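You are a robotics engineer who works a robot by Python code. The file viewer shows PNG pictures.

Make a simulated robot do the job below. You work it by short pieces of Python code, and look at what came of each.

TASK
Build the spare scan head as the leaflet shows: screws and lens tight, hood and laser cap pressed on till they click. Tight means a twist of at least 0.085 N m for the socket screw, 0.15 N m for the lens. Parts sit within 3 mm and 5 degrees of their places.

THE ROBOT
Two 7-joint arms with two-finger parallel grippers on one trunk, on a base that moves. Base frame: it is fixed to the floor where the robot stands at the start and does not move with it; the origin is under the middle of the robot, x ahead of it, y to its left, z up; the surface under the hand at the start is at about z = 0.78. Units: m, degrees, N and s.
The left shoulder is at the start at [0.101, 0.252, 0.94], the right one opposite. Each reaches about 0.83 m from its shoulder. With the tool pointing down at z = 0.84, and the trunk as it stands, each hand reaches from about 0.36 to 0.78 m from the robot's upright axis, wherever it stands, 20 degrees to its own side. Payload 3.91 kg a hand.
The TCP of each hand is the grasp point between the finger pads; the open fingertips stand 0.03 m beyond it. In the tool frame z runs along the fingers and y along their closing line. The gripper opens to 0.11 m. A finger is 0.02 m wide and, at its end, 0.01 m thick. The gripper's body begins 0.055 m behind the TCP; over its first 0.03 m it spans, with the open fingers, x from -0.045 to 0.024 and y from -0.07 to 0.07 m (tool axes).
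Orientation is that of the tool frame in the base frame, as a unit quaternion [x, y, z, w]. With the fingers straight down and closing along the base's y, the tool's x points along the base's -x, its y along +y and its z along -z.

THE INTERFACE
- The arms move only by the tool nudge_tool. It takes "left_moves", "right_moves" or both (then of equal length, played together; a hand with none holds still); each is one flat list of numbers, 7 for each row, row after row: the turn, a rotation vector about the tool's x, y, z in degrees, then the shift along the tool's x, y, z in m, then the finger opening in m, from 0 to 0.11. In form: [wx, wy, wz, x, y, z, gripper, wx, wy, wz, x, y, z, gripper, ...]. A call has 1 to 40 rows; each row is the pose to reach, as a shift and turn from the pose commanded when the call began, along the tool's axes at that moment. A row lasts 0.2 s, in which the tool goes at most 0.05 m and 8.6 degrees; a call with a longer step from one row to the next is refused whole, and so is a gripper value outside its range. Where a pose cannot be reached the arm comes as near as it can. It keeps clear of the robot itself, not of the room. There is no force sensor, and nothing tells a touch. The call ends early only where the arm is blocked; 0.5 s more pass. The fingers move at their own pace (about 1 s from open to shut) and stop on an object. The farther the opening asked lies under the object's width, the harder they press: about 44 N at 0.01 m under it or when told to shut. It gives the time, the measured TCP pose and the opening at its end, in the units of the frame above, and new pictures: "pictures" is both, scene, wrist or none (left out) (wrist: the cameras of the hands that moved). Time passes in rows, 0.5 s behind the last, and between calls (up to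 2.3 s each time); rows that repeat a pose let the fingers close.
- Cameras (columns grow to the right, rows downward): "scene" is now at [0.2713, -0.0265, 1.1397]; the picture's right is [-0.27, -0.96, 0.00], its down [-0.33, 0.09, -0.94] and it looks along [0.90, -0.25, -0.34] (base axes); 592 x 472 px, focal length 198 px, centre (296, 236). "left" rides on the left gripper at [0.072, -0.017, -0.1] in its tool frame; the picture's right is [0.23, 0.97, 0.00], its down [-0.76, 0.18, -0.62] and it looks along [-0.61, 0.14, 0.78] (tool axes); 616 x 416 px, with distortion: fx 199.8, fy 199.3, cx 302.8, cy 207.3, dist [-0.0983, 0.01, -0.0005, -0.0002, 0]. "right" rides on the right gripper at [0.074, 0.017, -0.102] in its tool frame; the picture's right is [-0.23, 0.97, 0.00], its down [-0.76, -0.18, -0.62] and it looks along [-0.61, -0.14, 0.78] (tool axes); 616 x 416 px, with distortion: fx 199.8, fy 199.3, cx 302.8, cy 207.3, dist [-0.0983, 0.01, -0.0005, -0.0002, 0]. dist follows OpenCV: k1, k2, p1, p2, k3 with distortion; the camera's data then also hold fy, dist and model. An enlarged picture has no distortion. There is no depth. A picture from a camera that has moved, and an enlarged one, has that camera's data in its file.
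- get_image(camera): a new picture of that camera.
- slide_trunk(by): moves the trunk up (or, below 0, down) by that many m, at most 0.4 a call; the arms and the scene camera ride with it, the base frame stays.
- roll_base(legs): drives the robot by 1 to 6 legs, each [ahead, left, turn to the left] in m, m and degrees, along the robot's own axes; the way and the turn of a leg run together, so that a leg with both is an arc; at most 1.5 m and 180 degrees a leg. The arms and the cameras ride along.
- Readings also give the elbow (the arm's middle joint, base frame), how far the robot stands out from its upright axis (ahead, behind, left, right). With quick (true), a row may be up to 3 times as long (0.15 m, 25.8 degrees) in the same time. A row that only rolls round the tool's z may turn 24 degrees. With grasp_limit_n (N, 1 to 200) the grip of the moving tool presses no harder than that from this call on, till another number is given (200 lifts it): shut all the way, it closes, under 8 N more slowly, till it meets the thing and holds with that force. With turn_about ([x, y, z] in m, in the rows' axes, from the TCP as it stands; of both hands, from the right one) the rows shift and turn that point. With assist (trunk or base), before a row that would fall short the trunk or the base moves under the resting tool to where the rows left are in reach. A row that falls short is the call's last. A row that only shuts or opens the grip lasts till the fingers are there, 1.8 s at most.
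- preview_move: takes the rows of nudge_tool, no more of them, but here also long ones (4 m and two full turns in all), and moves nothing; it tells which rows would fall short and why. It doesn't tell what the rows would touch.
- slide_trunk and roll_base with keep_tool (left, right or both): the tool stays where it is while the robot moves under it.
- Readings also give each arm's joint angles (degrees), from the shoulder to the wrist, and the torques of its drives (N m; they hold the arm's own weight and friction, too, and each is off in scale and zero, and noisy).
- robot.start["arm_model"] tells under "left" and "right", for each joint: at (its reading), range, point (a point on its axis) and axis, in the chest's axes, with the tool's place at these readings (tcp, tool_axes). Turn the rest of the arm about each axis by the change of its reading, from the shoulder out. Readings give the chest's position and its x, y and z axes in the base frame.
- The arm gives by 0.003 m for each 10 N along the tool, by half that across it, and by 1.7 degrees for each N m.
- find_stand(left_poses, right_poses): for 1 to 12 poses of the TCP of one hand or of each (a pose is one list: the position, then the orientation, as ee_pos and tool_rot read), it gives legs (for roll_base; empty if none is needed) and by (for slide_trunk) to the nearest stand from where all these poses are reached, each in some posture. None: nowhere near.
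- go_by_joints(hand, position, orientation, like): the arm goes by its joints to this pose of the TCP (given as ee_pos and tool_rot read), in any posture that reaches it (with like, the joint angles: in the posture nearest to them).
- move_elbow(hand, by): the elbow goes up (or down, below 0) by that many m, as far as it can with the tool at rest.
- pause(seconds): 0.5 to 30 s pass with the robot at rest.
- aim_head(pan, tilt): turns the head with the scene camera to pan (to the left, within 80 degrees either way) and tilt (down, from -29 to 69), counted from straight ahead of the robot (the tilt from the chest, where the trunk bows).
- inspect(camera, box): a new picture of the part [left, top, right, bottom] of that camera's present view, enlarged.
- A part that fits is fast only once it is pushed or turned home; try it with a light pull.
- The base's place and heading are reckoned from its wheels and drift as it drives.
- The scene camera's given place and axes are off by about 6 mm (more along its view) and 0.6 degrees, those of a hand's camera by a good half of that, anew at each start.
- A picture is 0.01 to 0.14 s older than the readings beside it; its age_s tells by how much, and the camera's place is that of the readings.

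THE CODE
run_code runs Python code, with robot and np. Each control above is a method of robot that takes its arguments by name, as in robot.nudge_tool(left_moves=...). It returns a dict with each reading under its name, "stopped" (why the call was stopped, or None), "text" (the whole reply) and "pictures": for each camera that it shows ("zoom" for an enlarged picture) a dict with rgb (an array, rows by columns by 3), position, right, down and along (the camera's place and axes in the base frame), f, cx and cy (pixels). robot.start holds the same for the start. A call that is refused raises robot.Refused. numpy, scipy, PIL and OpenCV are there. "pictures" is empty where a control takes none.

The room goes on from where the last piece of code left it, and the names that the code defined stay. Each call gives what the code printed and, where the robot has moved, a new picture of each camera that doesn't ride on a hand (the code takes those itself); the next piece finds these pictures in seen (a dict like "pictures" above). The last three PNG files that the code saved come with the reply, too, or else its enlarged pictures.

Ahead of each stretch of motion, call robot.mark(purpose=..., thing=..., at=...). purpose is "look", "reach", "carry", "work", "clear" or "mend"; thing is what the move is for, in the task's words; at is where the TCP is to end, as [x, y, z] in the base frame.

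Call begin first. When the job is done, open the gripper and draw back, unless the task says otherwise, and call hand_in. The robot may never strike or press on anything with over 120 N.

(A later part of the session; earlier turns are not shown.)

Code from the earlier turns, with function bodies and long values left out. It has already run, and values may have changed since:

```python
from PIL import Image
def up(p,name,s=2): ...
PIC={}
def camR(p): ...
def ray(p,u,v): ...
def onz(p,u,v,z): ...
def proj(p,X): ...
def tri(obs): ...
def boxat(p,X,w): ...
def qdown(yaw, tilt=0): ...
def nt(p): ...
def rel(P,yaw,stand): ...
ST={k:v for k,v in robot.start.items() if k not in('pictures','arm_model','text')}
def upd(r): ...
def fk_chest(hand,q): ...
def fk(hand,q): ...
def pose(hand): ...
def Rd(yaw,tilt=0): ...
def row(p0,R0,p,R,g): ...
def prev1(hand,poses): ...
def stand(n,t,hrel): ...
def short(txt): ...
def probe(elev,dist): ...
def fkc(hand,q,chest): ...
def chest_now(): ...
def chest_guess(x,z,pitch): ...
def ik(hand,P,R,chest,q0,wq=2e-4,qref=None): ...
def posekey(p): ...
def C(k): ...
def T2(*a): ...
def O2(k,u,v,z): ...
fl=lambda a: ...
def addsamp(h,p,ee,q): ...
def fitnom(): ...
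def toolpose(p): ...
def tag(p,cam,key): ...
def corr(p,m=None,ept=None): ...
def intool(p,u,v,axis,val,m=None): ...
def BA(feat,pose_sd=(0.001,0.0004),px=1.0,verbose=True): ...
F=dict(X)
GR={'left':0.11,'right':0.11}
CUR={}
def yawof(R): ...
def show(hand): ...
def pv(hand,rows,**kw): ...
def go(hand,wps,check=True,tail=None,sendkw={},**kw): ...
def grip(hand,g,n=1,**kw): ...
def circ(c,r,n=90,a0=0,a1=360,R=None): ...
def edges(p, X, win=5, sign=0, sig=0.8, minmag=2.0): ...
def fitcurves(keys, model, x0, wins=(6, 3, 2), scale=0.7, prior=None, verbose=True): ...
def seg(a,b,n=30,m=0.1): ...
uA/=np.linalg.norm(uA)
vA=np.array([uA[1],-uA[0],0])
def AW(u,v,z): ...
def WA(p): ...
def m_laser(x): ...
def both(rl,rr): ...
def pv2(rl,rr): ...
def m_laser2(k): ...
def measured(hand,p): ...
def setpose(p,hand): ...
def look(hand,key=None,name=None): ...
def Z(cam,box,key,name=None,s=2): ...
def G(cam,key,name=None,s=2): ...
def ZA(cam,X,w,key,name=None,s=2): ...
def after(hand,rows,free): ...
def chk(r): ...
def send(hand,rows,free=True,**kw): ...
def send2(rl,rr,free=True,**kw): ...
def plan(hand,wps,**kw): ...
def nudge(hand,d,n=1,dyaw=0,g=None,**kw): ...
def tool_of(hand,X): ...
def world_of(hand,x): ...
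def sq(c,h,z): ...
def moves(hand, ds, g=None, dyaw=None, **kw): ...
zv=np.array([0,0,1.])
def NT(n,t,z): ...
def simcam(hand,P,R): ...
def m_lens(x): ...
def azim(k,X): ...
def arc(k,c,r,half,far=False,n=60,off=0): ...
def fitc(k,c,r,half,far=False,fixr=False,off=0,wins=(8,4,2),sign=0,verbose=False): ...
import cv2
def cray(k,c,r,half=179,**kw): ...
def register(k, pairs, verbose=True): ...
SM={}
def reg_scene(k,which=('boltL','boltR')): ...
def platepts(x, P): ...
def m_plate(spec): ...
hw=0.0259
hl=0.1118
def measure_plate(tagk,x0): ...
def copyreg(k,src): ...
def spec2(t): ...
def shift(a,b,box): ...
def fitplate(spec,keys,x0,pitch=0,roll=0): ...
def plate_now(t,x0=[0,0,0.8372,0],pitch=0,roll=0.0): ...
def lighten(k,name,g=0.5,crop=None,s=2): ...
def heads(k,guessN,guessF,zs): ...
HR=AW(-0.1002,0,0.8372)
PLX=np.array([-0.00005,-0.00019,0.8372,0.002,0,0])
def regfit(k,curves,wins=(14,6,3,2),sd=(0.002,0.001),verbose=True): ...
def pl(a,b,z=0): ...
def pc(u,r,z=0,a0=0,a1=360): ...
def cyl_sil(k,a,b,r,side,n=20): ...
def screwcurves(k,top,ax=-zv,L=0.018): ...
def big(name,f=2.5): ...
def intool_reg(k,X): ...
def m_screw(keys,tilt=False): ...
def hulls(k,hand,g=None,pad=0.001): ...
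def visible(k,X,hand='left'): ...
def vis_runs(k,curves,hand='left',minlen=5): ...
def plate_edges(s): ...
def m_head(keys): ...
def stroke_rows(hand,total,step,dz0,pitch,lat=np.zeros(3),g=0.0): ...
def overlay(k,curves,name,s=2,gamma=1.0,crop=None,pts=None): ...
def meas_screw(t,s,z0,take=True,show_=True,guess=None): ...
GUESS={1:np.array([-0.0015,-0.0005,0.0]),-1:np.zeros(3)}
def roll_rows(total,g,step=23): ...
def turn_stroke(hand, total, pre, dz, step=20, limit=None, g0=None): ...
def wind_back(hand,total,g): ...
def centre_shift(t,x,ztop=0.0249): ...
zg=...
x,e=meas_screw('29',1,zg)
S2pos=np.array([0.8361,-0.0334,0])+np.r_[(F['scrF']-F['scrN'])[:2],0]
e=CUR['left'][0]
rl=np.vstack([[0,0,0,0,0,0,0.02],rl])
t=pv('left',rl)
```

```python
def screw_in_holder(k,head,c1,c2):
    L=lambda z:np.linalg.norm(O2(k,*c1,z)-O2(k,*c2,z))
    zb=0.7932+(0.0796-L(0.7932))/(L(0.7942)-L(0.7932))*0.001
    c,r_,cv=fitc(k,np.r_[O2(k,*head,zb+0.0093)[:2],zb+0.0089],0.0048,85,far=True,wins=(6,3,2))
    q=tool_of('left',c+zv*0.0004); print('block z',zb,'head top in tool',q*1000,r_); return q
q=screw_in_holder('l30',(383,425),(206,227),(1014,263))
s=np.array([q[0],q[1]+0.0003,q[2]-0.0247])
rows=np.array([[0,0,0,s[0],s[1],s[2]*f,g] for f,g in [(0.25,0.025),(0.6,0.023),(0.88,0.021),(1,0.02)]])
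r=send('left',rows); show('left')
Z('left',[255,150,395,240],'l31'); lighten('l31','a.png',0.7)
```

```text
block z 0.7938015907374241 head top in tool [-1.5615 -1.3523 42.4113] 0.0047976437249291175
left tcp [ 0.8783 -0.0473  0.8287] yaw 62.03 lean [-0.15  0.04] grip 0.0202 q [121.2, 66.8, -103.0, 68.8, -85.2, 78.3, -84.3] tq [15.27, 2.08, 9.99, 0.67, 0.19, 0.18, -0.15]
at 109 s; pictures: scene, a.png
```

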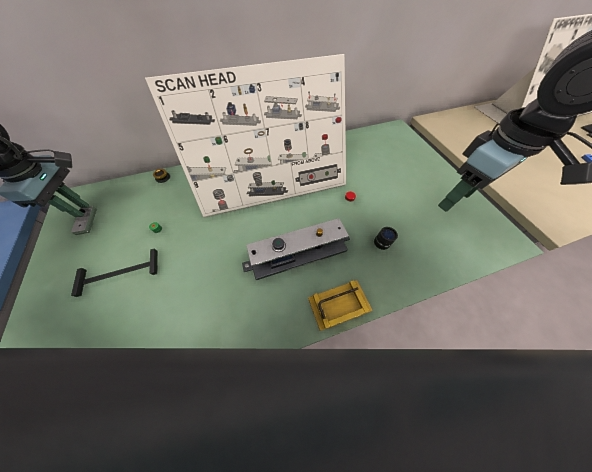

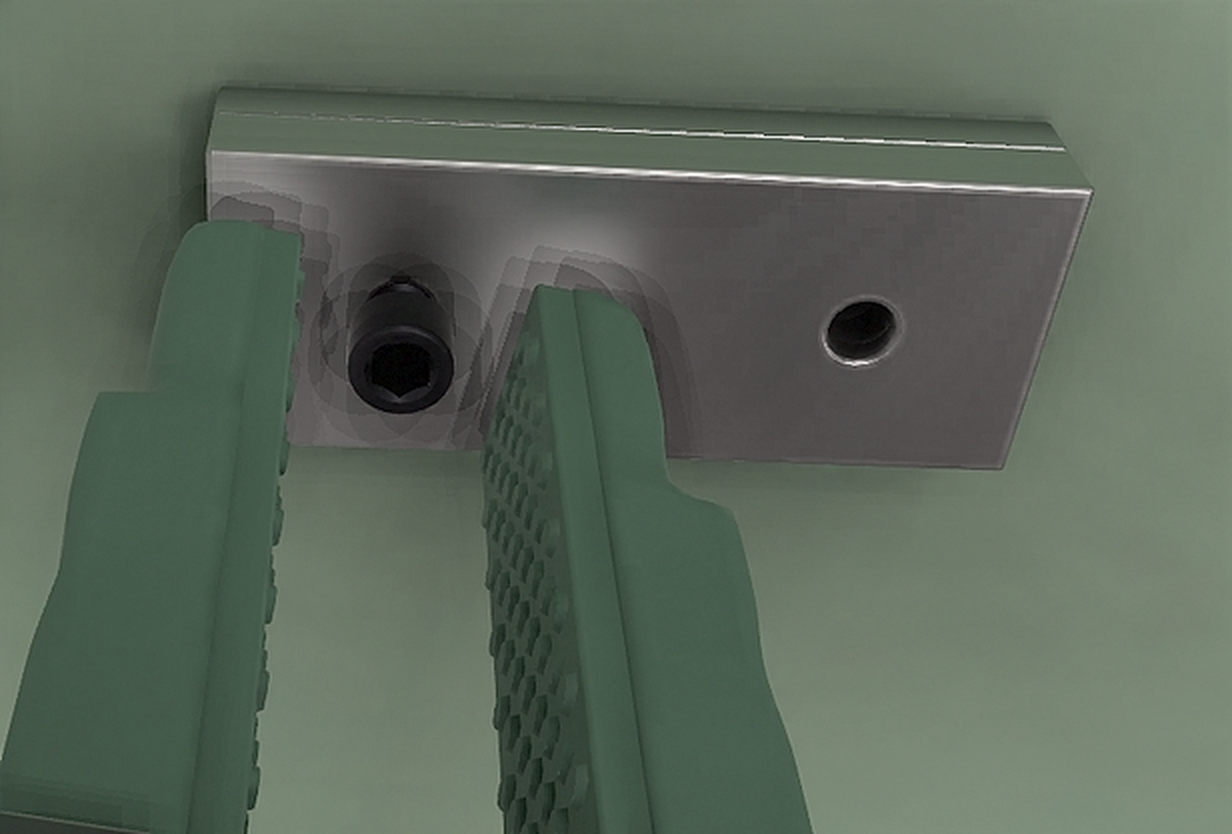

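```python
q=screw_in_holder('l31',(401,368),(207,151),(1094,189))
assert abs(q[0])<0.0012 and abs(q[1]+0.0003)<0.001 and abs(q[2]-0.025)<0.0015
r=grip('left',0.0,grasp_limit_n=25)
e=CUR['left'][0]
rl=plan('left',[(e+[0,0,0.035],None,None,0.009),(e+[0,0,0.08]-0.02*uA-0.01*vA,68,None,0.025),(HR+[0,0,0.075]+0.01*uA,214,None,0.04),(HR+[0,0,0.0475],None,None,0.012)],rad=0.012,w=8.3)
t=pv('left',rl); print(len(rl),t); print(rl[:6].round(4))
if 'every row' in t and 0.007<ST['left_grip_width']<0.01:
    robot.mark(purpose='carry', thing='second socket screw', at=fl(HR+[0,0,0.036]))
    r=send('left',rl); show('left')
    Z('left',[250,130,350,200],'l32'); lighten('l32','a.png',0.7)
    ZA('right',HR+[0,0,0.006],100,'r32'); lighten('r32','b.png',0.6)
```

```text
block z 0.7937116495399998 head top in tool [ 0.5506  0.0923 25.6983] 0.004778714572678609
left tcp [ 0.8783 -0.0472  0.8287] yaw 62.03 lean [-0.15  0.03] grip 0.0087 q [121.2, 66.8, -103.0, 68.8, -85.2, 78.3, -84.3] tq [15.05, 1.45, 9.95, 0.5, 0.23, 0.17, -0.2]
27 every row is in reach
[[ 0.0026  0.0006  0.     -0.      0.     -0.0048  0.    ]
 [ 0.0052  0.0012  0.     -0.      0.     -0.0135  0.    ]
 [ 0.0078  0.0018  0.     -0.      0.     -0.0221  0.    ]
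 [ 0.0078  0.0019 -0.3037  0.0011  0.0002 -0.0338  0.    ]
 [ 0.0077  0.002  -2.4711  0.009   0.0019 -0.0535  0.    ]
 [ 0.0077  0.0022 -5.6335  0.0207  0.0044 -0.0751  0.    ]]
left tcp [ 0.4606 -0.5712  0.8849] yaw -146.22 lean [-0.21 -0.09] grip 0.0087 q [131.0, -4.1, -102.1, 82.5, -78.3, 78.6, 150.4] tq [18.15, 3.55, 10.41, -0.16, 0.15, 0.15, -0.21]
at 115 s; pictures: scene, a.png, b.png
```

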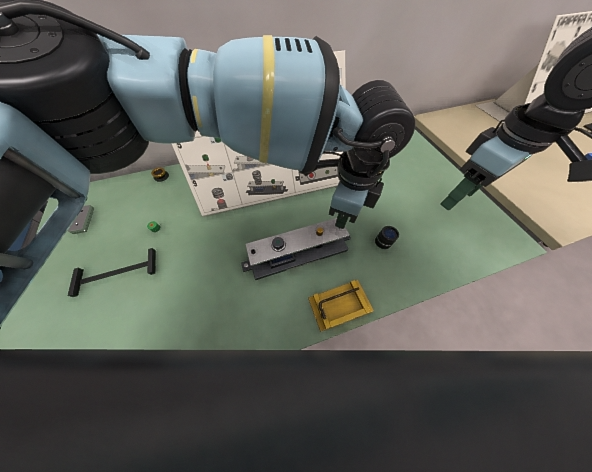

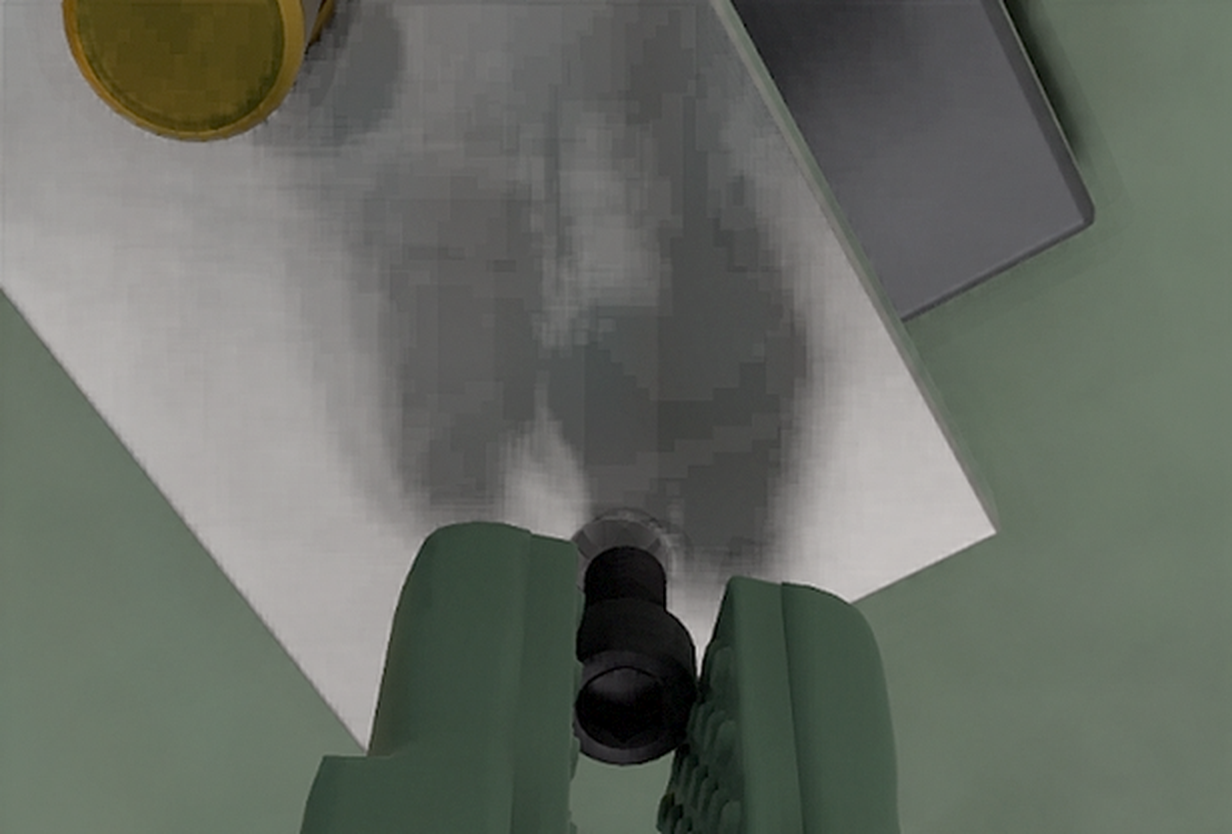

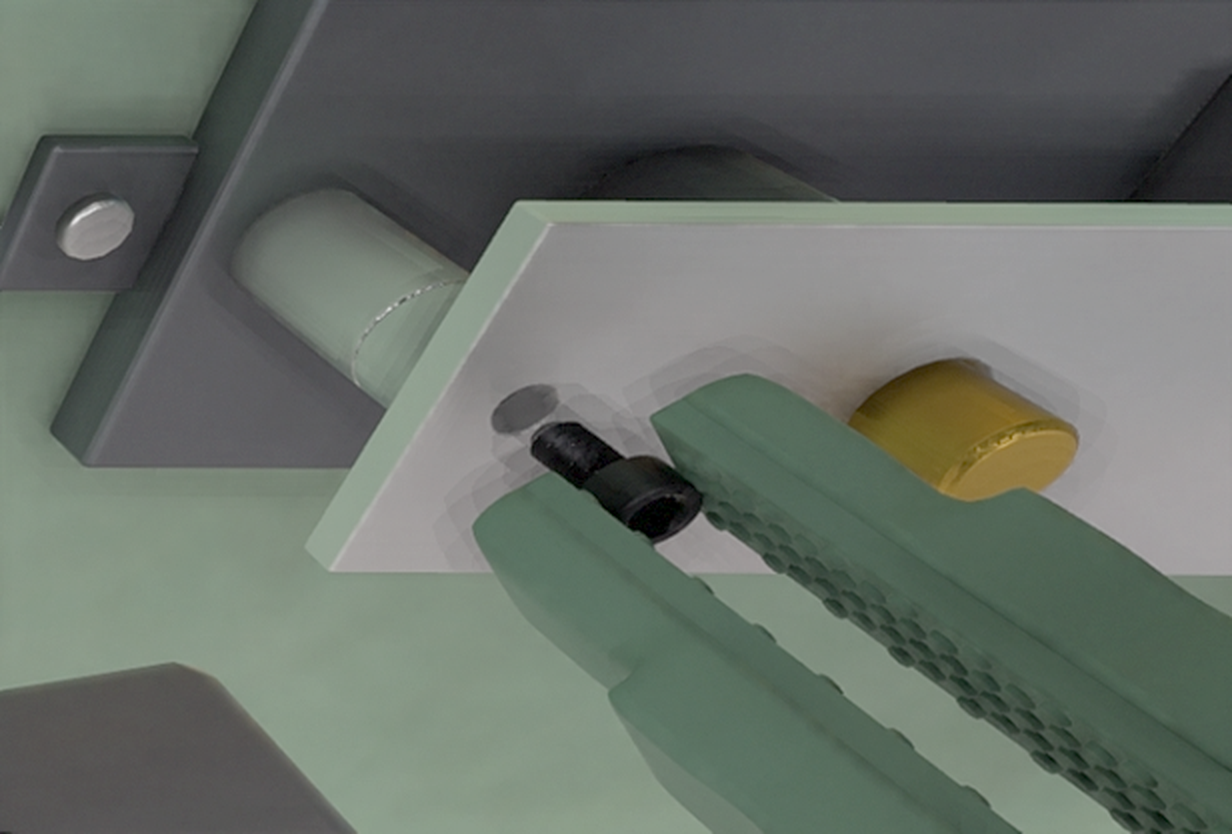

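```python
def relshift(k1,k2,X,h=22):
    # displacement (world, on the feature's level) of a feature from picture k1 to k2
    a=proj(C(k1),X)[0]; b=proj(C(k2),X)[0]
    g=lambda k:cv2.cvtColor(PIC[k]['rgb'],cv2.COLOR_RGB2GRAY).astype(np.float32)
    A=cv2.getRectSubPix(g(k1),(2*h,2*h),(float(a[0]),float(a[1]))); B=cv2.getRectSubPix(g(k2),(2*h,2*h),(float(b[0]),float(b[1])))
    w=np.eye(2,3,dtype=np.float32); cc,w=cv2.findTransformECC(A,B,w,cv2.MOTION_TRANSLATION,(3,100,1e-6),None,3)
    return (WA(onz(C(k2),*(b+w[:,2]),X[2]))-WA(X))[:2]*1000,round(cc,3)
copyreg('r32','r14')
print('bolt',relshift('r17c','r32',SM['boltR']),'plate near corner',relshift('r17c','r32',platepts(PLX,[-hl,-hw,-0.002])),'far corner',relshift('r17c','r32',platepts(PLX,[-hl,hw,-0.002])))
regfit('r32',vis_runs('r32',[pl((-hl,hw),(-hl,-hw)),pl((-hl,-hw),(-0.04,-hw)),pl((-hl,hw),(-0.04,hw))]),wins=(6,3,2),sd=(0.001,0.0005))
register('l32',[((997,532),platepts(PLX,[-hl,hw,0]))])
regfit('l32',vis_runs('l32',plate_edges(-1)),wins=(8,4,2))
X_,res=T2(('l32',625,706),('r32',662,514)); print(WA(X_)*1000,res)
x=fitcurves(['l32','r32'],m_screw(['l32','r32']),np.r_[X_,0.018],wins=(5,3,2))
print(WA(x[:3])*1000,x[3],'tool',intool_reg('l32',x[:3])*1000,'tcp',WA(toolpose(PIC['l32'])[0])*1000)
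print('hole r',WA(fitc('r32',platepts(PLX,[-0.1002,0,0]),0.0039,100,wins=(4,2))[0])*1000)
for k,nm,cr,f in (('l32','a.png',(420,420,860,830),2),('r32','b.png',(430,340,790,580),3)):
    overlay(k,[c[1] for c in m_screw(['l32','r32'])(x) if c[0]==k]+[pc(-0.1002,0.0039)],nm,gamma=0.6,crop=cr); big(nm,f)
```

```text
bolt (array([-0.3769, -0.0794]), 0.99) plate near corner (array([-0.6476, -0.2339]), 0.996) far corner (array([-0.9962, -0.5625]), 0.936)
regfit r32 [0.04 0.3  0.46] [ 0.001 -0.002  0.002] med 0.15
reg l32 [-0.36 -1.59  0.94] [-0.027  0.007  0.002] res mm 0.03
regfit l32 [0.15 0.22 0.45] [0.002 0.    0.007] med 0.17
[-98.6119   1.164  859.0911] [0.0004, 0.0004]
fit [ 0.46   -0.5725  0.8594  0.0179] n 159 median |r| 0.46 inliers 0.7
[-98.8274   1.2648 859.4173] 0.01788959582825945 tool [-0.1679 -0.3145 26.8554] tcp [-98.8427   1.6957 886.2716]
hole r [-99.7422  -0.1251 837.2   ]
at 115 s; pictures: a.png, b.png
```

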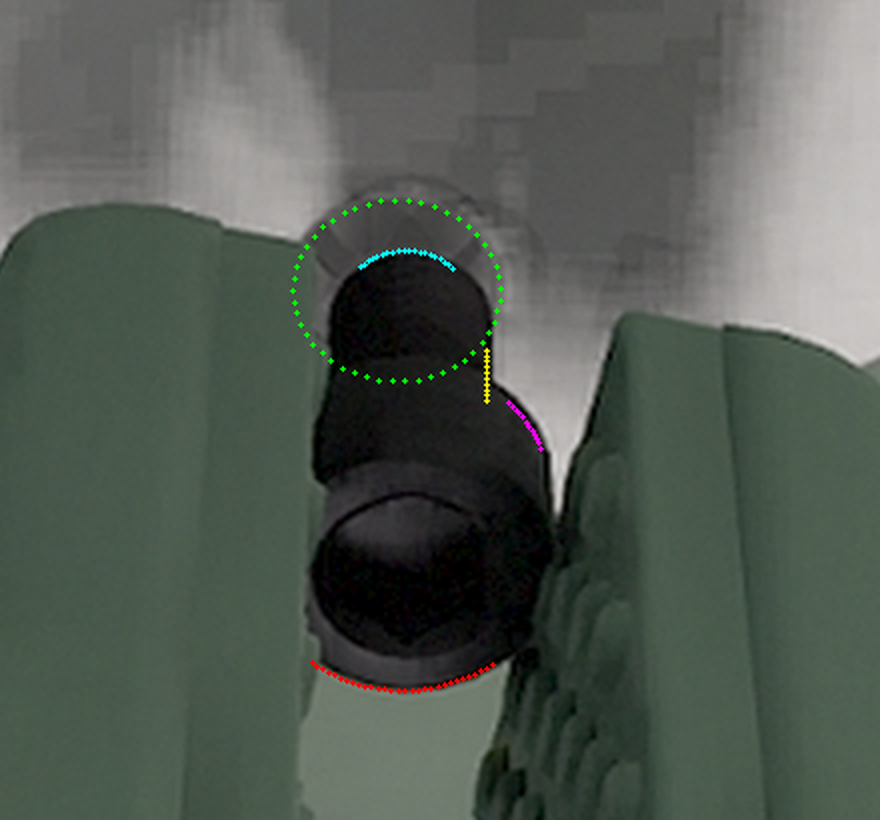

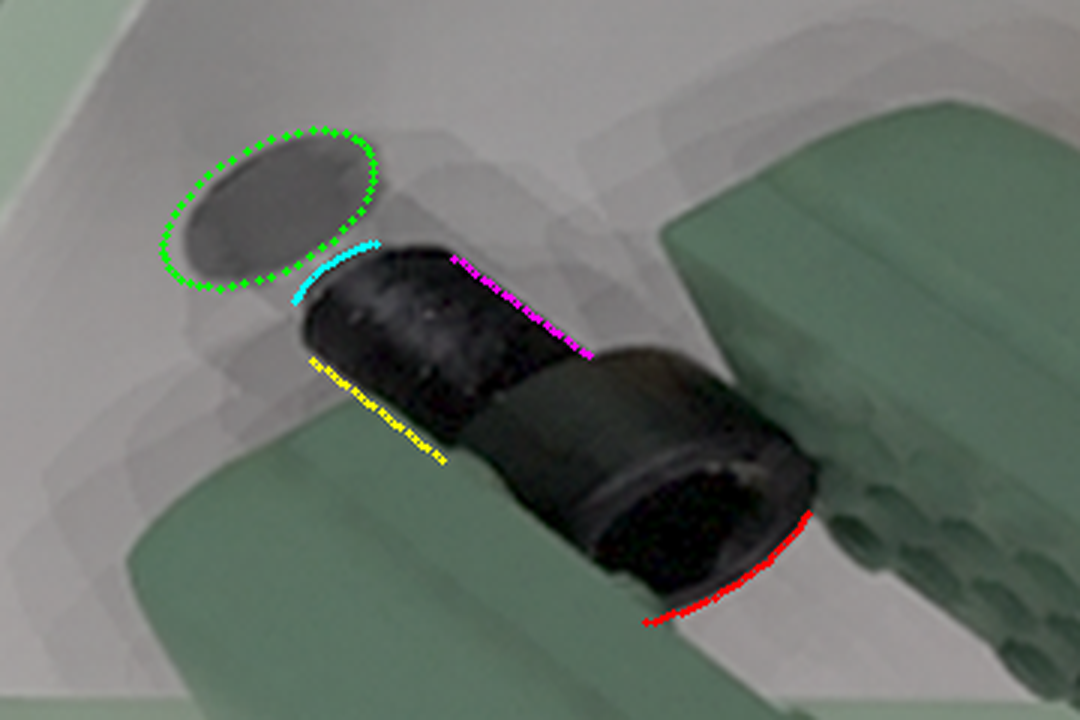

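```python
d=-0.0012*uA-0.0013*vA
hs=(0.001,0.003,0.006,0.009,0.0108)
rows=moves('left',[d-zv*h for h in hs],dyaw=[4,8,12,12,12])
r=send('left',rows); show('left')
GUESS[-1]=np.array([-0.0002,-0.0012,0.001])
x,e=meas_screw('33',-1,0.8488)
up(PIC['l33'],'b.png')
```

```text
left tcp [ 0.4588 -0.5726  0.8736] yaw -133.85 lean [-0.06 -0.2 ] grip 0.0086 q [131.0, -4.7, -103.9, 82.5, -78.1, 76.7, 162.9] tq [17.47, 2.71, 10.25, 1.03, 0.72, 0.31, -0.14]
regfit l33 [-0.41  0.1   0.76] [-0.     0.001  0.006] med 0.18
regfit r33 [ 0.18 -0.31  0.03] [-0.003 -0.004 -0.005] med 0.37
fit [ 0.4585 -0.5735  0.8483] n 60 median |r| 0.12 inliers 0.98
head [-100.1     0.02  848.34] gap under head mm 5.14 tool [ 0.49 -0.01 27.03] tcp [-100.43   -0.21  875.37]
at 117 s; pictures: scene, a.png, b.png
```

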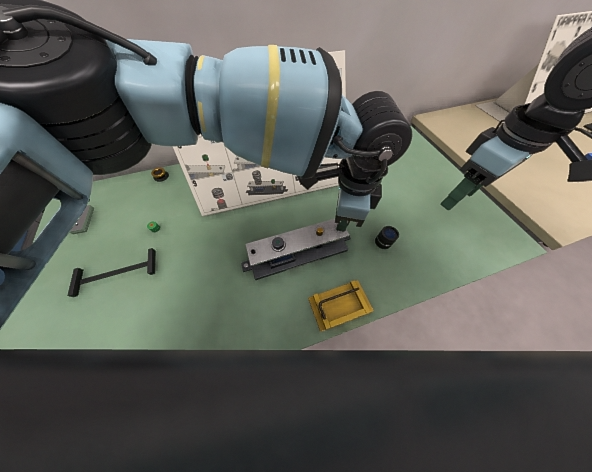

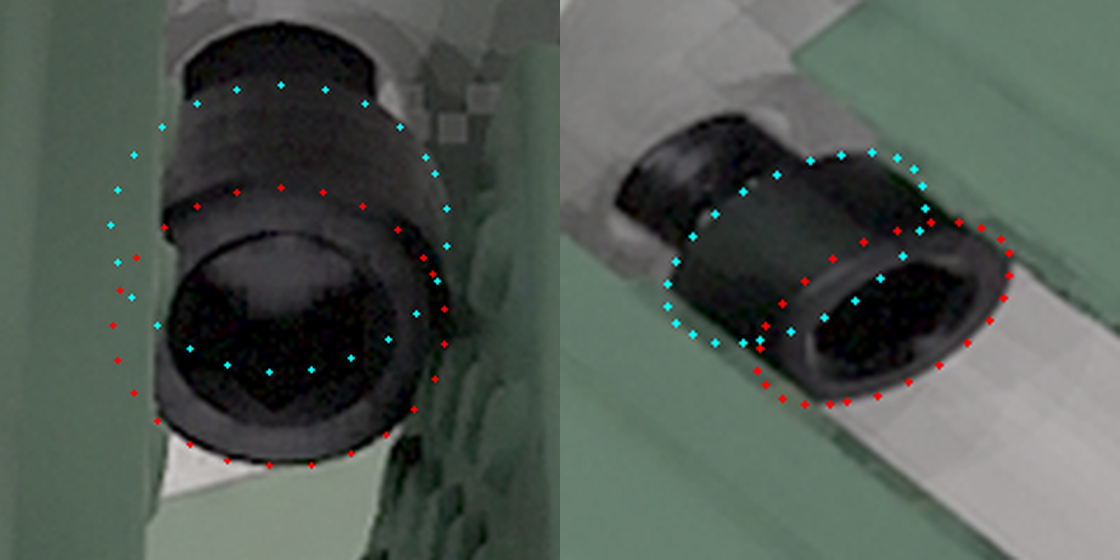

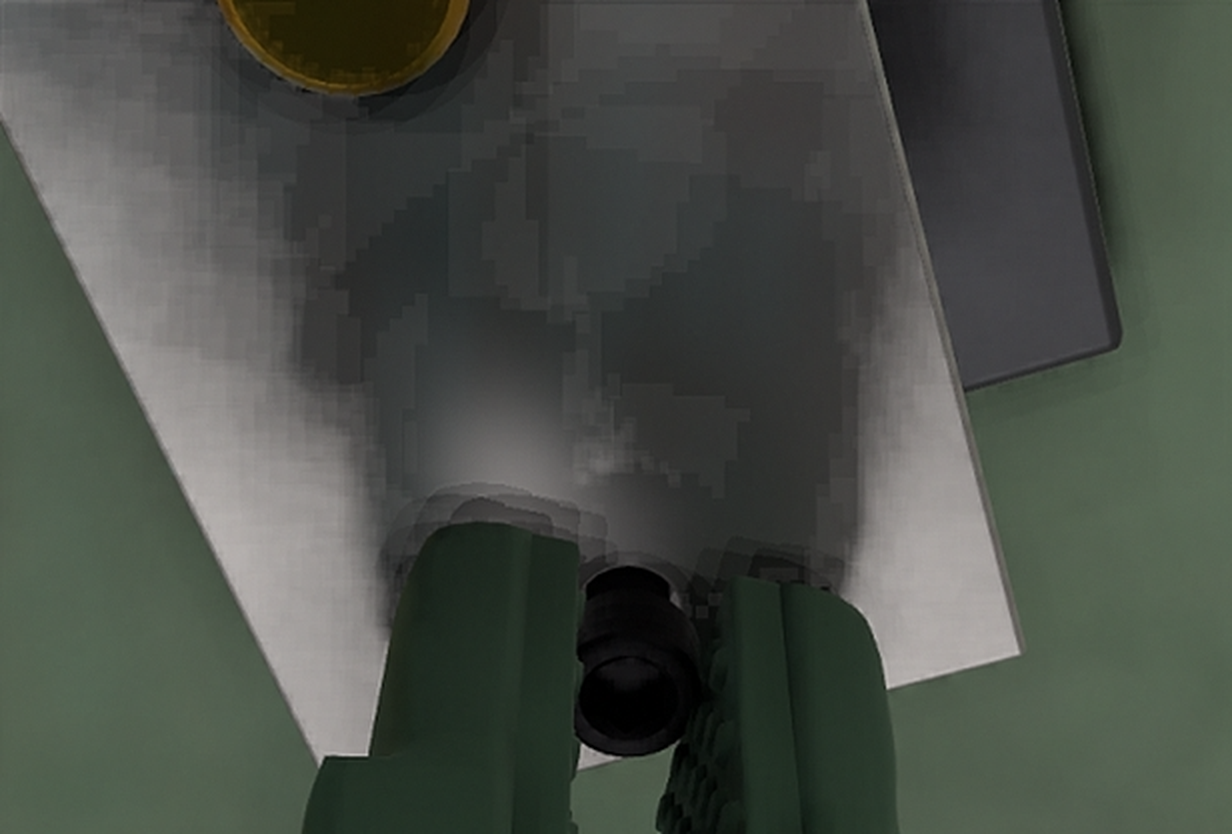

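```python
ta=[0.0004,0.0,0.03]
robot.mark(purpose='work', thing='second socket screw', at=fl(HR+[0,0,0.031]))
rows=stroke_rows('left',324,12,0.0012,0.001)
t=pv('left',rows,turn_about=ta); print(len(rows),t)
if 'every row' in t:
    try: r=send('left',rows,free=False,turn_about=ta)
    except robot.Refused as ex:
        print('refused',ex); r=send('left',stroke_rows('left',324,8.3,0.0012,0.001),free=False,turn_about=ta)
    show('left'); x,e=meas_screw('34',-1,0.8465)
```

```text
27 every row is in reach
left tcp [ 0.4598 -0.573   0.8716] yaw -98.10 lean [ 0.36 -0.03] grip 0.0085 q [122.1, -3.9, -95.4, 81.6, -88.3, 85.0, -160.5] tq [17.03, 0.58, 9.87, 2.2, 0.66, -0.32, -0.21]
regfit l34 [-0.64  0.15 -0.78] [-0.001  0.002  0.001] med 0.34
regfit r34 [ 0.18 -0.    0.18] [ 0.001 -0.004 -0.001] med 0.18
fit [ 0.459  -0.5726  0.8464] n 36 median |r| 0.11 inliers 0.81
head [-99.13   0.31 846.36] gap under head mm 3.16 tool [ 1.44 -0.29 25.42] tcp [-100.56    0.57  871.78]
at 122 s; pictures: scene, a.png
```

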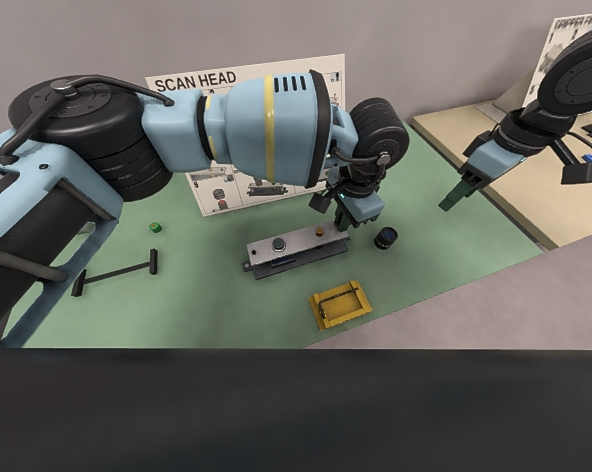

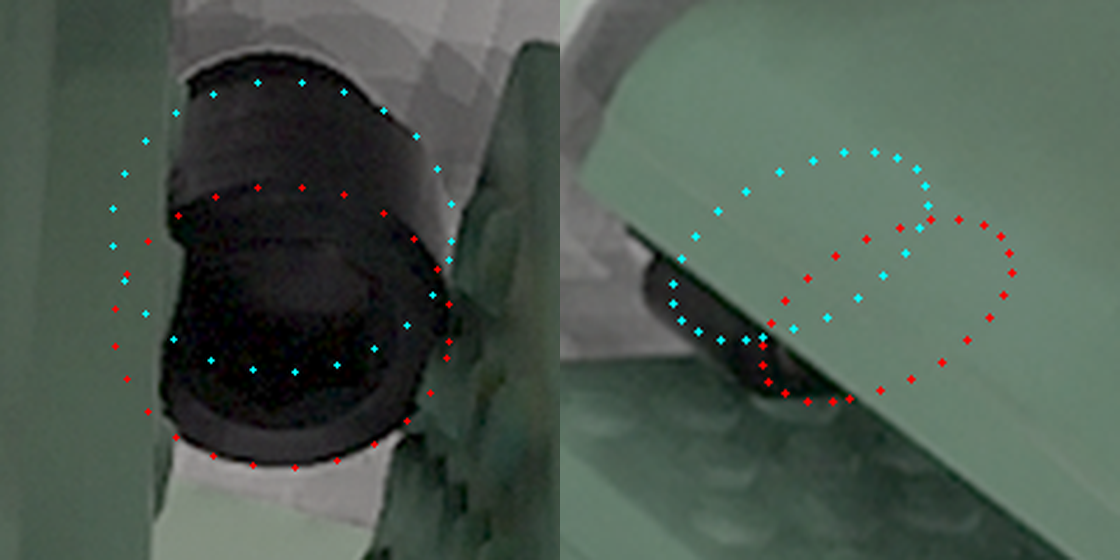

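```python
wind_back('left',324,0.017)
x,e=meas_screw('35',-1,0.8455)
```

```text
left tcp [ 0.4593 -0.574   0.871 ] yaw -133.73 lean [ 0.23 -0.04] grip 0.0177 q [129.5, -5.1, -103.8, 81.7, -79.4, 77.0, 163.0] tq [18.67, 2.48, 10.75, -0.24, 0.3, 0.32, -0.22]
regfit l35 [-1.44 -0.25 -1.05] [0.    0.002 0.007] med 0.17
regfit r35 [ 0.11 -0.03  0.13] [ 0.001 -0.003 -0.001] med 0.16
fit [ 0.4586 -0.5738  0.8465] n 60 median |r| 0.1 inliers 1.0
head [-100.44    0.13  846.49] gap under head mm 3.29 tool [ 1.78 -0.61 24.45] tcp [-102.29   -0.34  870.93]
at 127 s; pictures: scene, a.png
```

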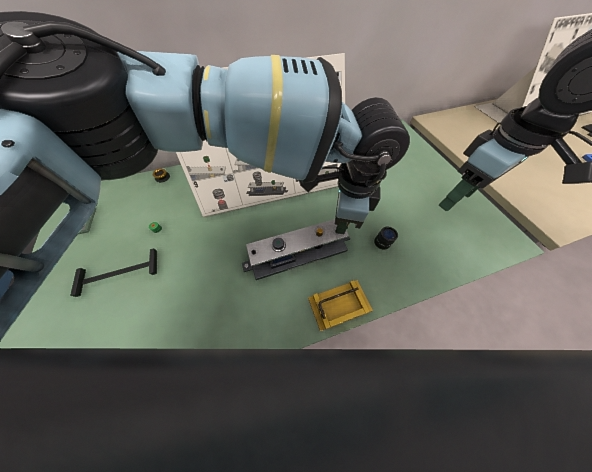

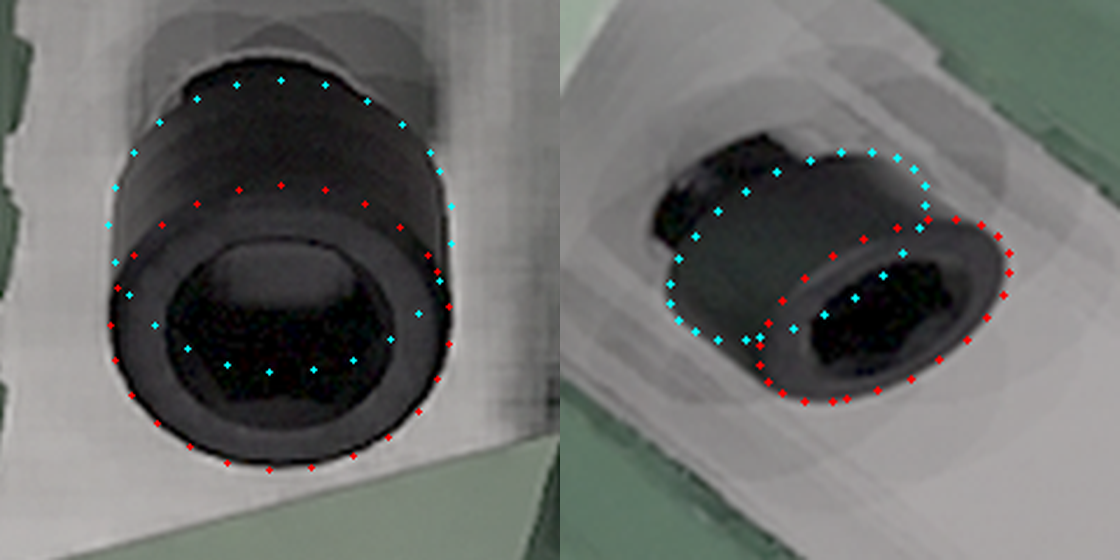

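```python
GUESS[-1]=np.array([-0.001,-0.0012,0.0003])
def centre_shift(t,x,ztop=0.0250,gain=0.8):
    q=intool_reg('l'+t,x); pre=np.array([q[0]*gain,(q[1]+0.0003)*gain,(q[2]-ztop)*gain]); print('pre',pre*1000); assert np.abs(pre).max()<0.003
    pre[np.abs(pre)<0.0002]=0; return pre
t='35'
for nt_ in ('36','37','38'):
    pre=centre_shift(t,x); turn_stroke('left',324,pre,0.0009)
    wind_back('left',324,0.017)
    x,e=meas_screw(nt_,-1,x[2]-0.0009); t=nt_
```

```text
pre [ 1.4214 -0.2493 -0.4437]
left tcp [ 0.4591 -0.5728  0.8708] yaw -98.17 lean [ 0.41 -0.08] grip 0.0086 q [122.2, -3.6, -95.6, 82.1, -88.3, 84.6, -160.5] tq [17.93, 0.81, 11.15, 1.99, 0.61, -0.04, -0.19]
left tcp [ 0.4588 -0.5729  0.871 ] yaw -133.76 lean [-0.02 -0.08] grip 0.0167 q [129.5, -4.6, -103.5, 82.3, -79.5, 77.2, 163.0] tq [17.68, 2.51, 10.06, -0.07, 0.08, 0.16, -0.18]
regfit l36 [-0.12 -1.14 -0.84] [-0.002 -0.001  0.005] med 0.17
regfit r36 [ 0.06 -0.07  0.06] [-0.    -0.002 -0.001] med 0.15
fit [ 0.4587 -0.5738  0.8456] n 59 median |r| 0.14 inliers 0.83
head [-100.39    0.25  845.55] gap under head mm 2.35 tool [ 1.8  -0.31 24.93] tcp [-102.06   -0.4   870.48]
pre [ 1.4435 -0.0055 -0.055 ]
left tcp [ 0.4605 -0.5711  0.8701] yaw -98.02 lean [ 0.05 -0.01] grip 0.0092 q [122.2, -3.4, -95.3, 82.2, -88.1, 84.8, -160.4] tq [18.58, 1.32, 10.38, 0.96, 0.08, 0.44, -0.23]
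left tcp [ 0.4605 -0.5716  0.8694] yaw -133.86 lean [-0.13  0.02] grip 0.0167 q [128.8, -4.3, -103.0, 82.4, -80.1, 77.6, 163.0] tq [18.62, 2.53, 10.28, -0.03, 0.19, 0.2, -0.23]
regfit l37 [-0.61  0.14  0.1 ] [0.001 0.001 0.01 ] med 0.22
regfit r37 [ 0.11 -0.1   0.08] [-0.    -0.003 -0.002] med 0.13
fit [ 0.4586 -0.5737  0.8446] n 60 median |r| 0.16 inliers 1.0
head [-100.35    0.13  844.62] gap under head mm 1.42 tool [-0.92  0.56 25.13] tcp [-99.26   0.17 869.75]
pre [-0.7383  0.6881  0.1053]
left tcp [ 0.4603 -0.5725  0.8687] yaw -98.39 lean [-0.03 -0.03] grip 0.0086 q [121.8, -3.4, -95.1, 82.1, -88.4, 85.0, -160.8] tq [17.64, 1.68, 11.09, 1.19, 0.17, 0.09, -0.22]
left tcp [ 0.4601 -0.574   0.8681] yaw -133.80 lean [ 0.15 -0.  ] grip 0.0175 q [128.4, -4.6, -102.6, 82.0, -80.8, 78.2, 163.2] tq [18.5, 2.29, 10.3, -0.06, 0.26, 0.13, -0.2]
regfit l38 [-1.2  -1.71  0.67] [-0.004  0.003 -0.001] med 0.08
regfit r38 [0.1  0.01 0.13] [ 0.001 -0.003 -0.001] med 0.14
fit [ 0.4581 -0.5745  0.8445] n 60 median |r| 0.13 inliers 0.9
head [-101.17   -0.15  844.49] gap under head mm 1.29 tool [ 1.9  -1.61 24.57] tcp [-103.64    0.21  869.05]
at 153 s; pictures: scene, a.png
```

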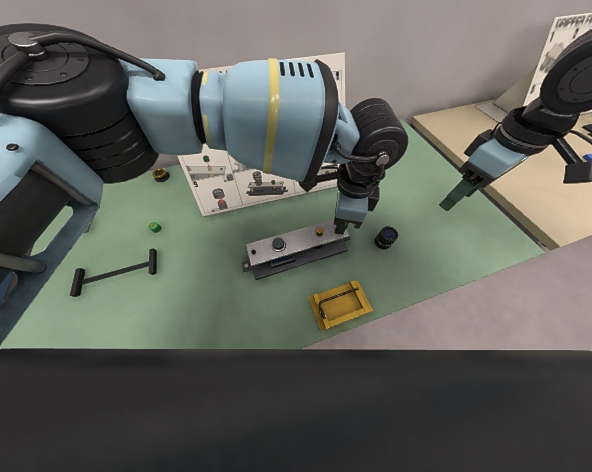

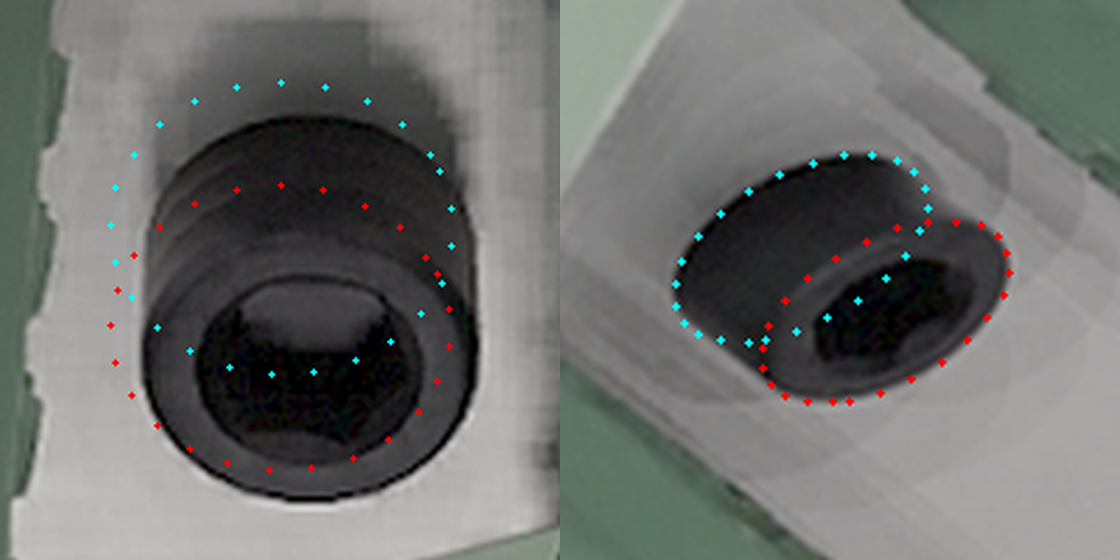

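```python
SXY={1:(0.09985,-0.0004),-1:(-0.10035,0.00015)}
def meas2(t,s,z0,take=True,rightok=True):
    l,r_='l'+t,'r'+t; H=AW(s*0.1002,0,0.8372)
    if take: Z('left',[250,130,350,200],l); ZA('right',H+[0,0,0.006],100,r_)
    z=z0
    if rightok:
        copyreg(r_,'r22' if s>0 else 'r14')
        regfit(r_,vis_runs(r_,[pl((s*hl,hw),(s*hl,-hw)),pl((s*hl,-hw),(s*0.04,-hw)),pl((s*hl,hw),(s*0.04,hw))]),wins=(4,2),sd=(0.0005,0.0005),verbose=False)
        a=azim(r_,H); z=fitcurves([r_],lambda y:[(r_,circ(AW(*SXY[s],y[0]-0.0004),0.0048,30,a+130,a+230),0)],[z0],wins=(5,3,2),verbose=False)[0]
    top=AW(*SXY[s],z); setpose(PIC[l],'left')
    im=PIC[l]['rgb'].astype(float); dark=((im.max(2)<60)&(im[:,:,1]<im[:,:,0]+6)).astype(np.uint8)
    dark=cv2.morphologyEx(dark,cv2.MORPH_OPEN,np.ones((7,7),np.uint8)); n,lab,stt,cen=cv2.connectedComponentsWithStats(dark)
    c0=proj(C(l),top-zv*0.002)[0]; i=min(range(1,n),key=lambda i:np.linalg.norm(cen[i]-c0)+(1e3 if stt[i,4]<800 else 0))
    ys,xs=np.nonzero(lab==i); vb=ys.max()+1; ub=xs[ys>=ys.max()-2].mean()+0.5
    far=top+0.0048*np.r_[np.cos(np.radians(azim(l,top)+180)),np.sin(np.radians(azim(l,top)+180)),0]-zv*0.0004
    PIC[l]['position']=PIC[l]['position']+(far-onz(C(l),ub,vb,far[2]))
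    a=azim(l,top)
    regfit(l,vis_runs(l,plate_edges(s))+[circ(top-zv*0.0004,0.0048,60,a+130,a+230)],wins=(8,4,2),sd=(0.001,0.001),verbose=False)
    e,R=toolpose(PIC[l])
    print('head z %.2f gap %.2f'%(z*1000,(z-0.8432)*1000),'tool',(intool_reg(l,top)*1000).round(2),'tcp',(WA(e)*1000).round(2),'yaw',round(yawof(R),2))
    im=Image.new('RGB',(1120,560))
    for i,(k,w) in enumerate(((l,240),(r_,200))):
        c=2*proj(C(k),top-zv*0.003)[0]
        im.paste(overlay(k,[cv_[::2] for cv_ in screwcurves(k,top)[:2]],None,gamma=0.55).crop((int(c[0]-w/2),int(c[1]-w/2),int(c[0]+w/2),int(c[1]+w/2))).resize((560,560),Image.LANCZOS),(560*i,0))
    im.save('a.png'); return top,e
x,e=meas2('38',-1,0.8437,take=False)
overlay('l38',vis_runs('l38',plate_edges(-1)),'b.png')
```

```text
head z 843.81 gap 0.61 tool [ 0.56 -0.45 25.13] tcp [-101.08    0.19  868.95] yaw -133.8
at 153 s; pictures: a.png, b.png
```

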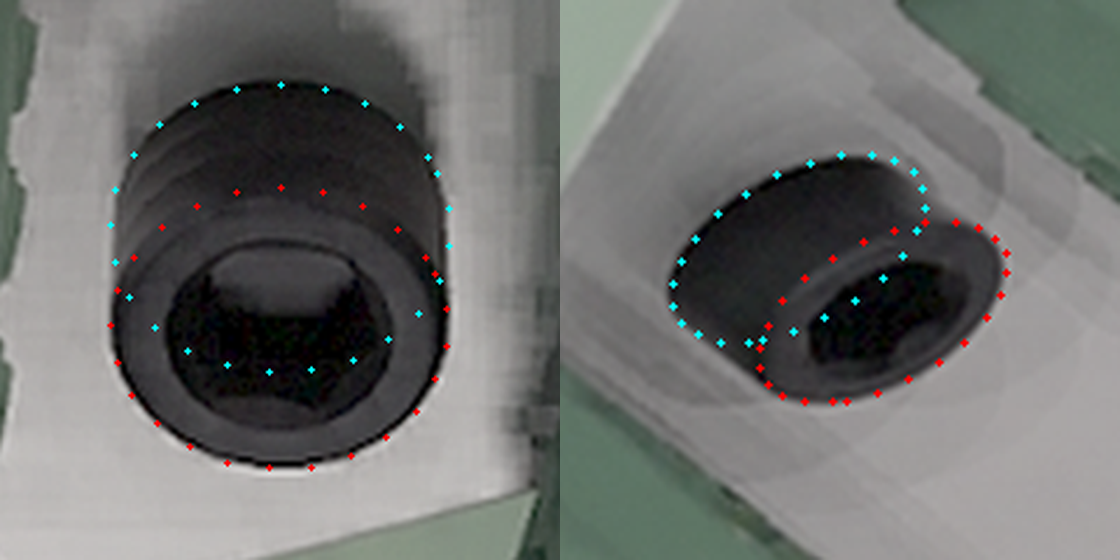

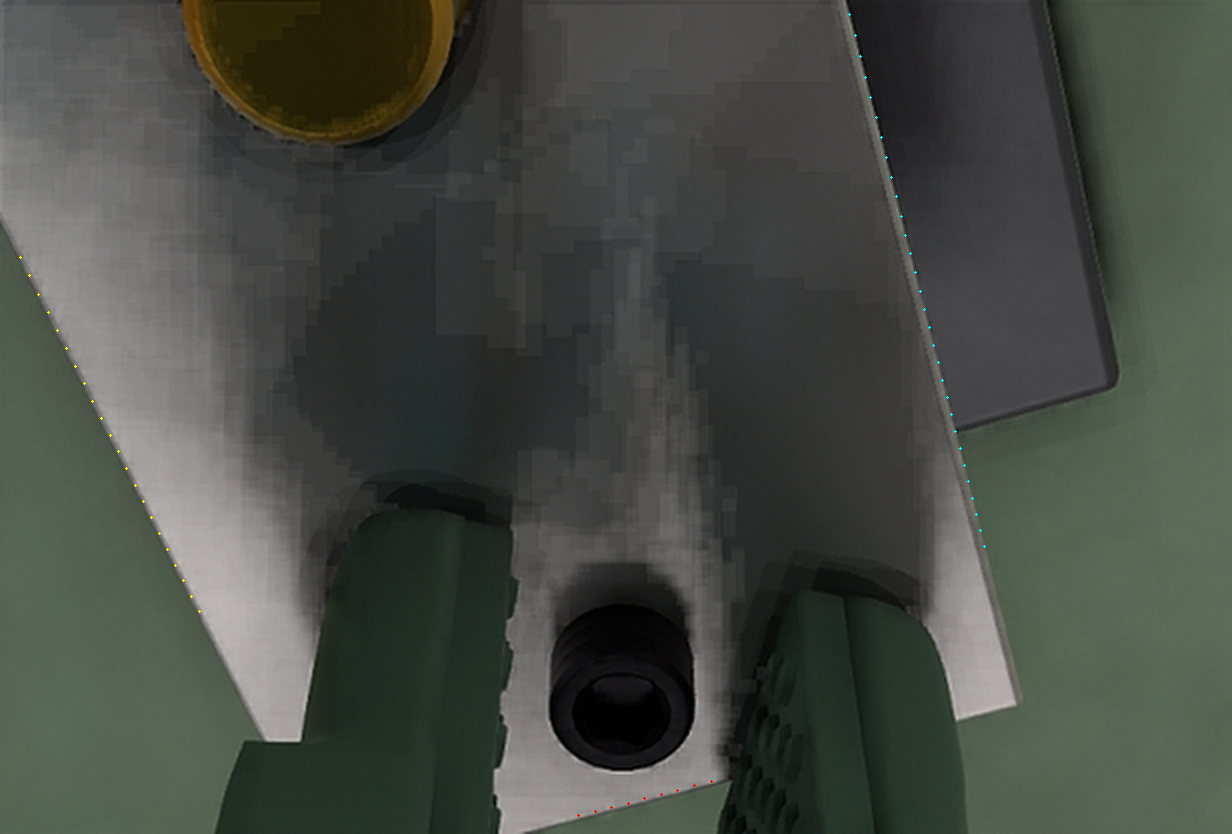

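```python
import inspect as _i
print({k:ST[k] for k in ST if 'left' in k})
x,e=meas2('39',-1,0.8438)
```

```text
{'left_ee_pos': [0.4592, -0.5739, 0.8676], 'left_tool_rot': [0.92, 0.392, 0.001, 0.0], 'left_grip_width': 0.0175, 'left_joint angles': [128.4, -4.6, -102.6, 82.0, -80.8, 78.2, 163.2], 'left_joint torques': [18.5, 2.29, 10.3, -0.06, 0.26, 0.13, -0.2], 'left_elbow': [0.5674, -0.2911, 1.1182], 'trunk travel left (down, up)': [-0.345, 0.169], "left joints allow a turn about the tool's z of": [330.0, -10.0]}
head z 843.81 gap 0.61 tool [ 0.56 -0.45 25.14] tcp [-101.08    0.19  868.95] yaw -133.8
at 153 s; pictures: a.png
```

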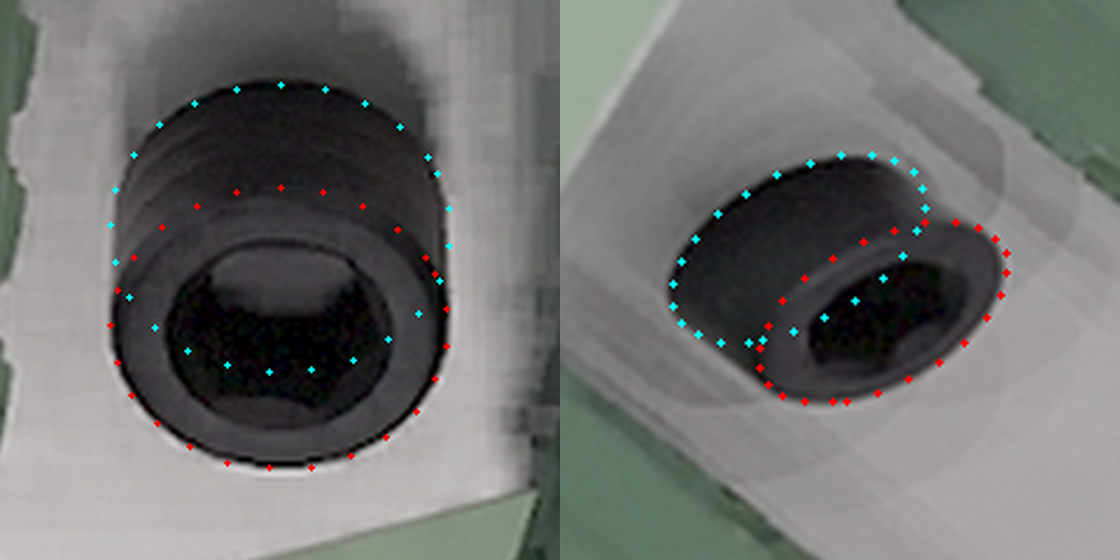

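```python
pre=centre_shift('39',x)
robot.mark(purpose='work',thing='socket screw',at=fl(CUR['left'][0]))
r=turn_stroke('left',240,pre,0.0003,step=20,limit=200)
print(ST["left joints allow a turn about the tool's z of"], ST['clock'])
Z('left',[250,130,350,200],'l40'); ZA('right',AW(-0.1002,0,0.843),100,'r40')
def side(keys,name,g=0.55,h=560):
    ims=[overlay(k,[],None,gamma=g) for k in keys]; ims=[i.resize((int(i.width*h/i.height),h),Image.LANCZOS) for i in ims]
    im=Image.new('RGB',(sum(i.width for i in ims),h)); x0=0
    for i in ims: im.paste(i,(x0,0)); x0+=i.width
    im.save(name)
side(['l39','l40'],'a.png'); side(['r39','r40'],'b.png')
```

```text
pre [ 0.4494 -0.1186  0.1092]
left tcp [ 0.4594 -0.5723  0.8689] yaw -13.88 lean [ 0.09 -0.07] grip 0.0085 q [122.3, -3.4, -95.9, 82.1, -87.9, 84.2, -76.4] tq [17.76, 1.12, 10.87, 0.69, 0.24, 0.28, -0.22]
[90.0, -250.0] 156.7
at 157 s; pictures: scene, a.png, b.png
```

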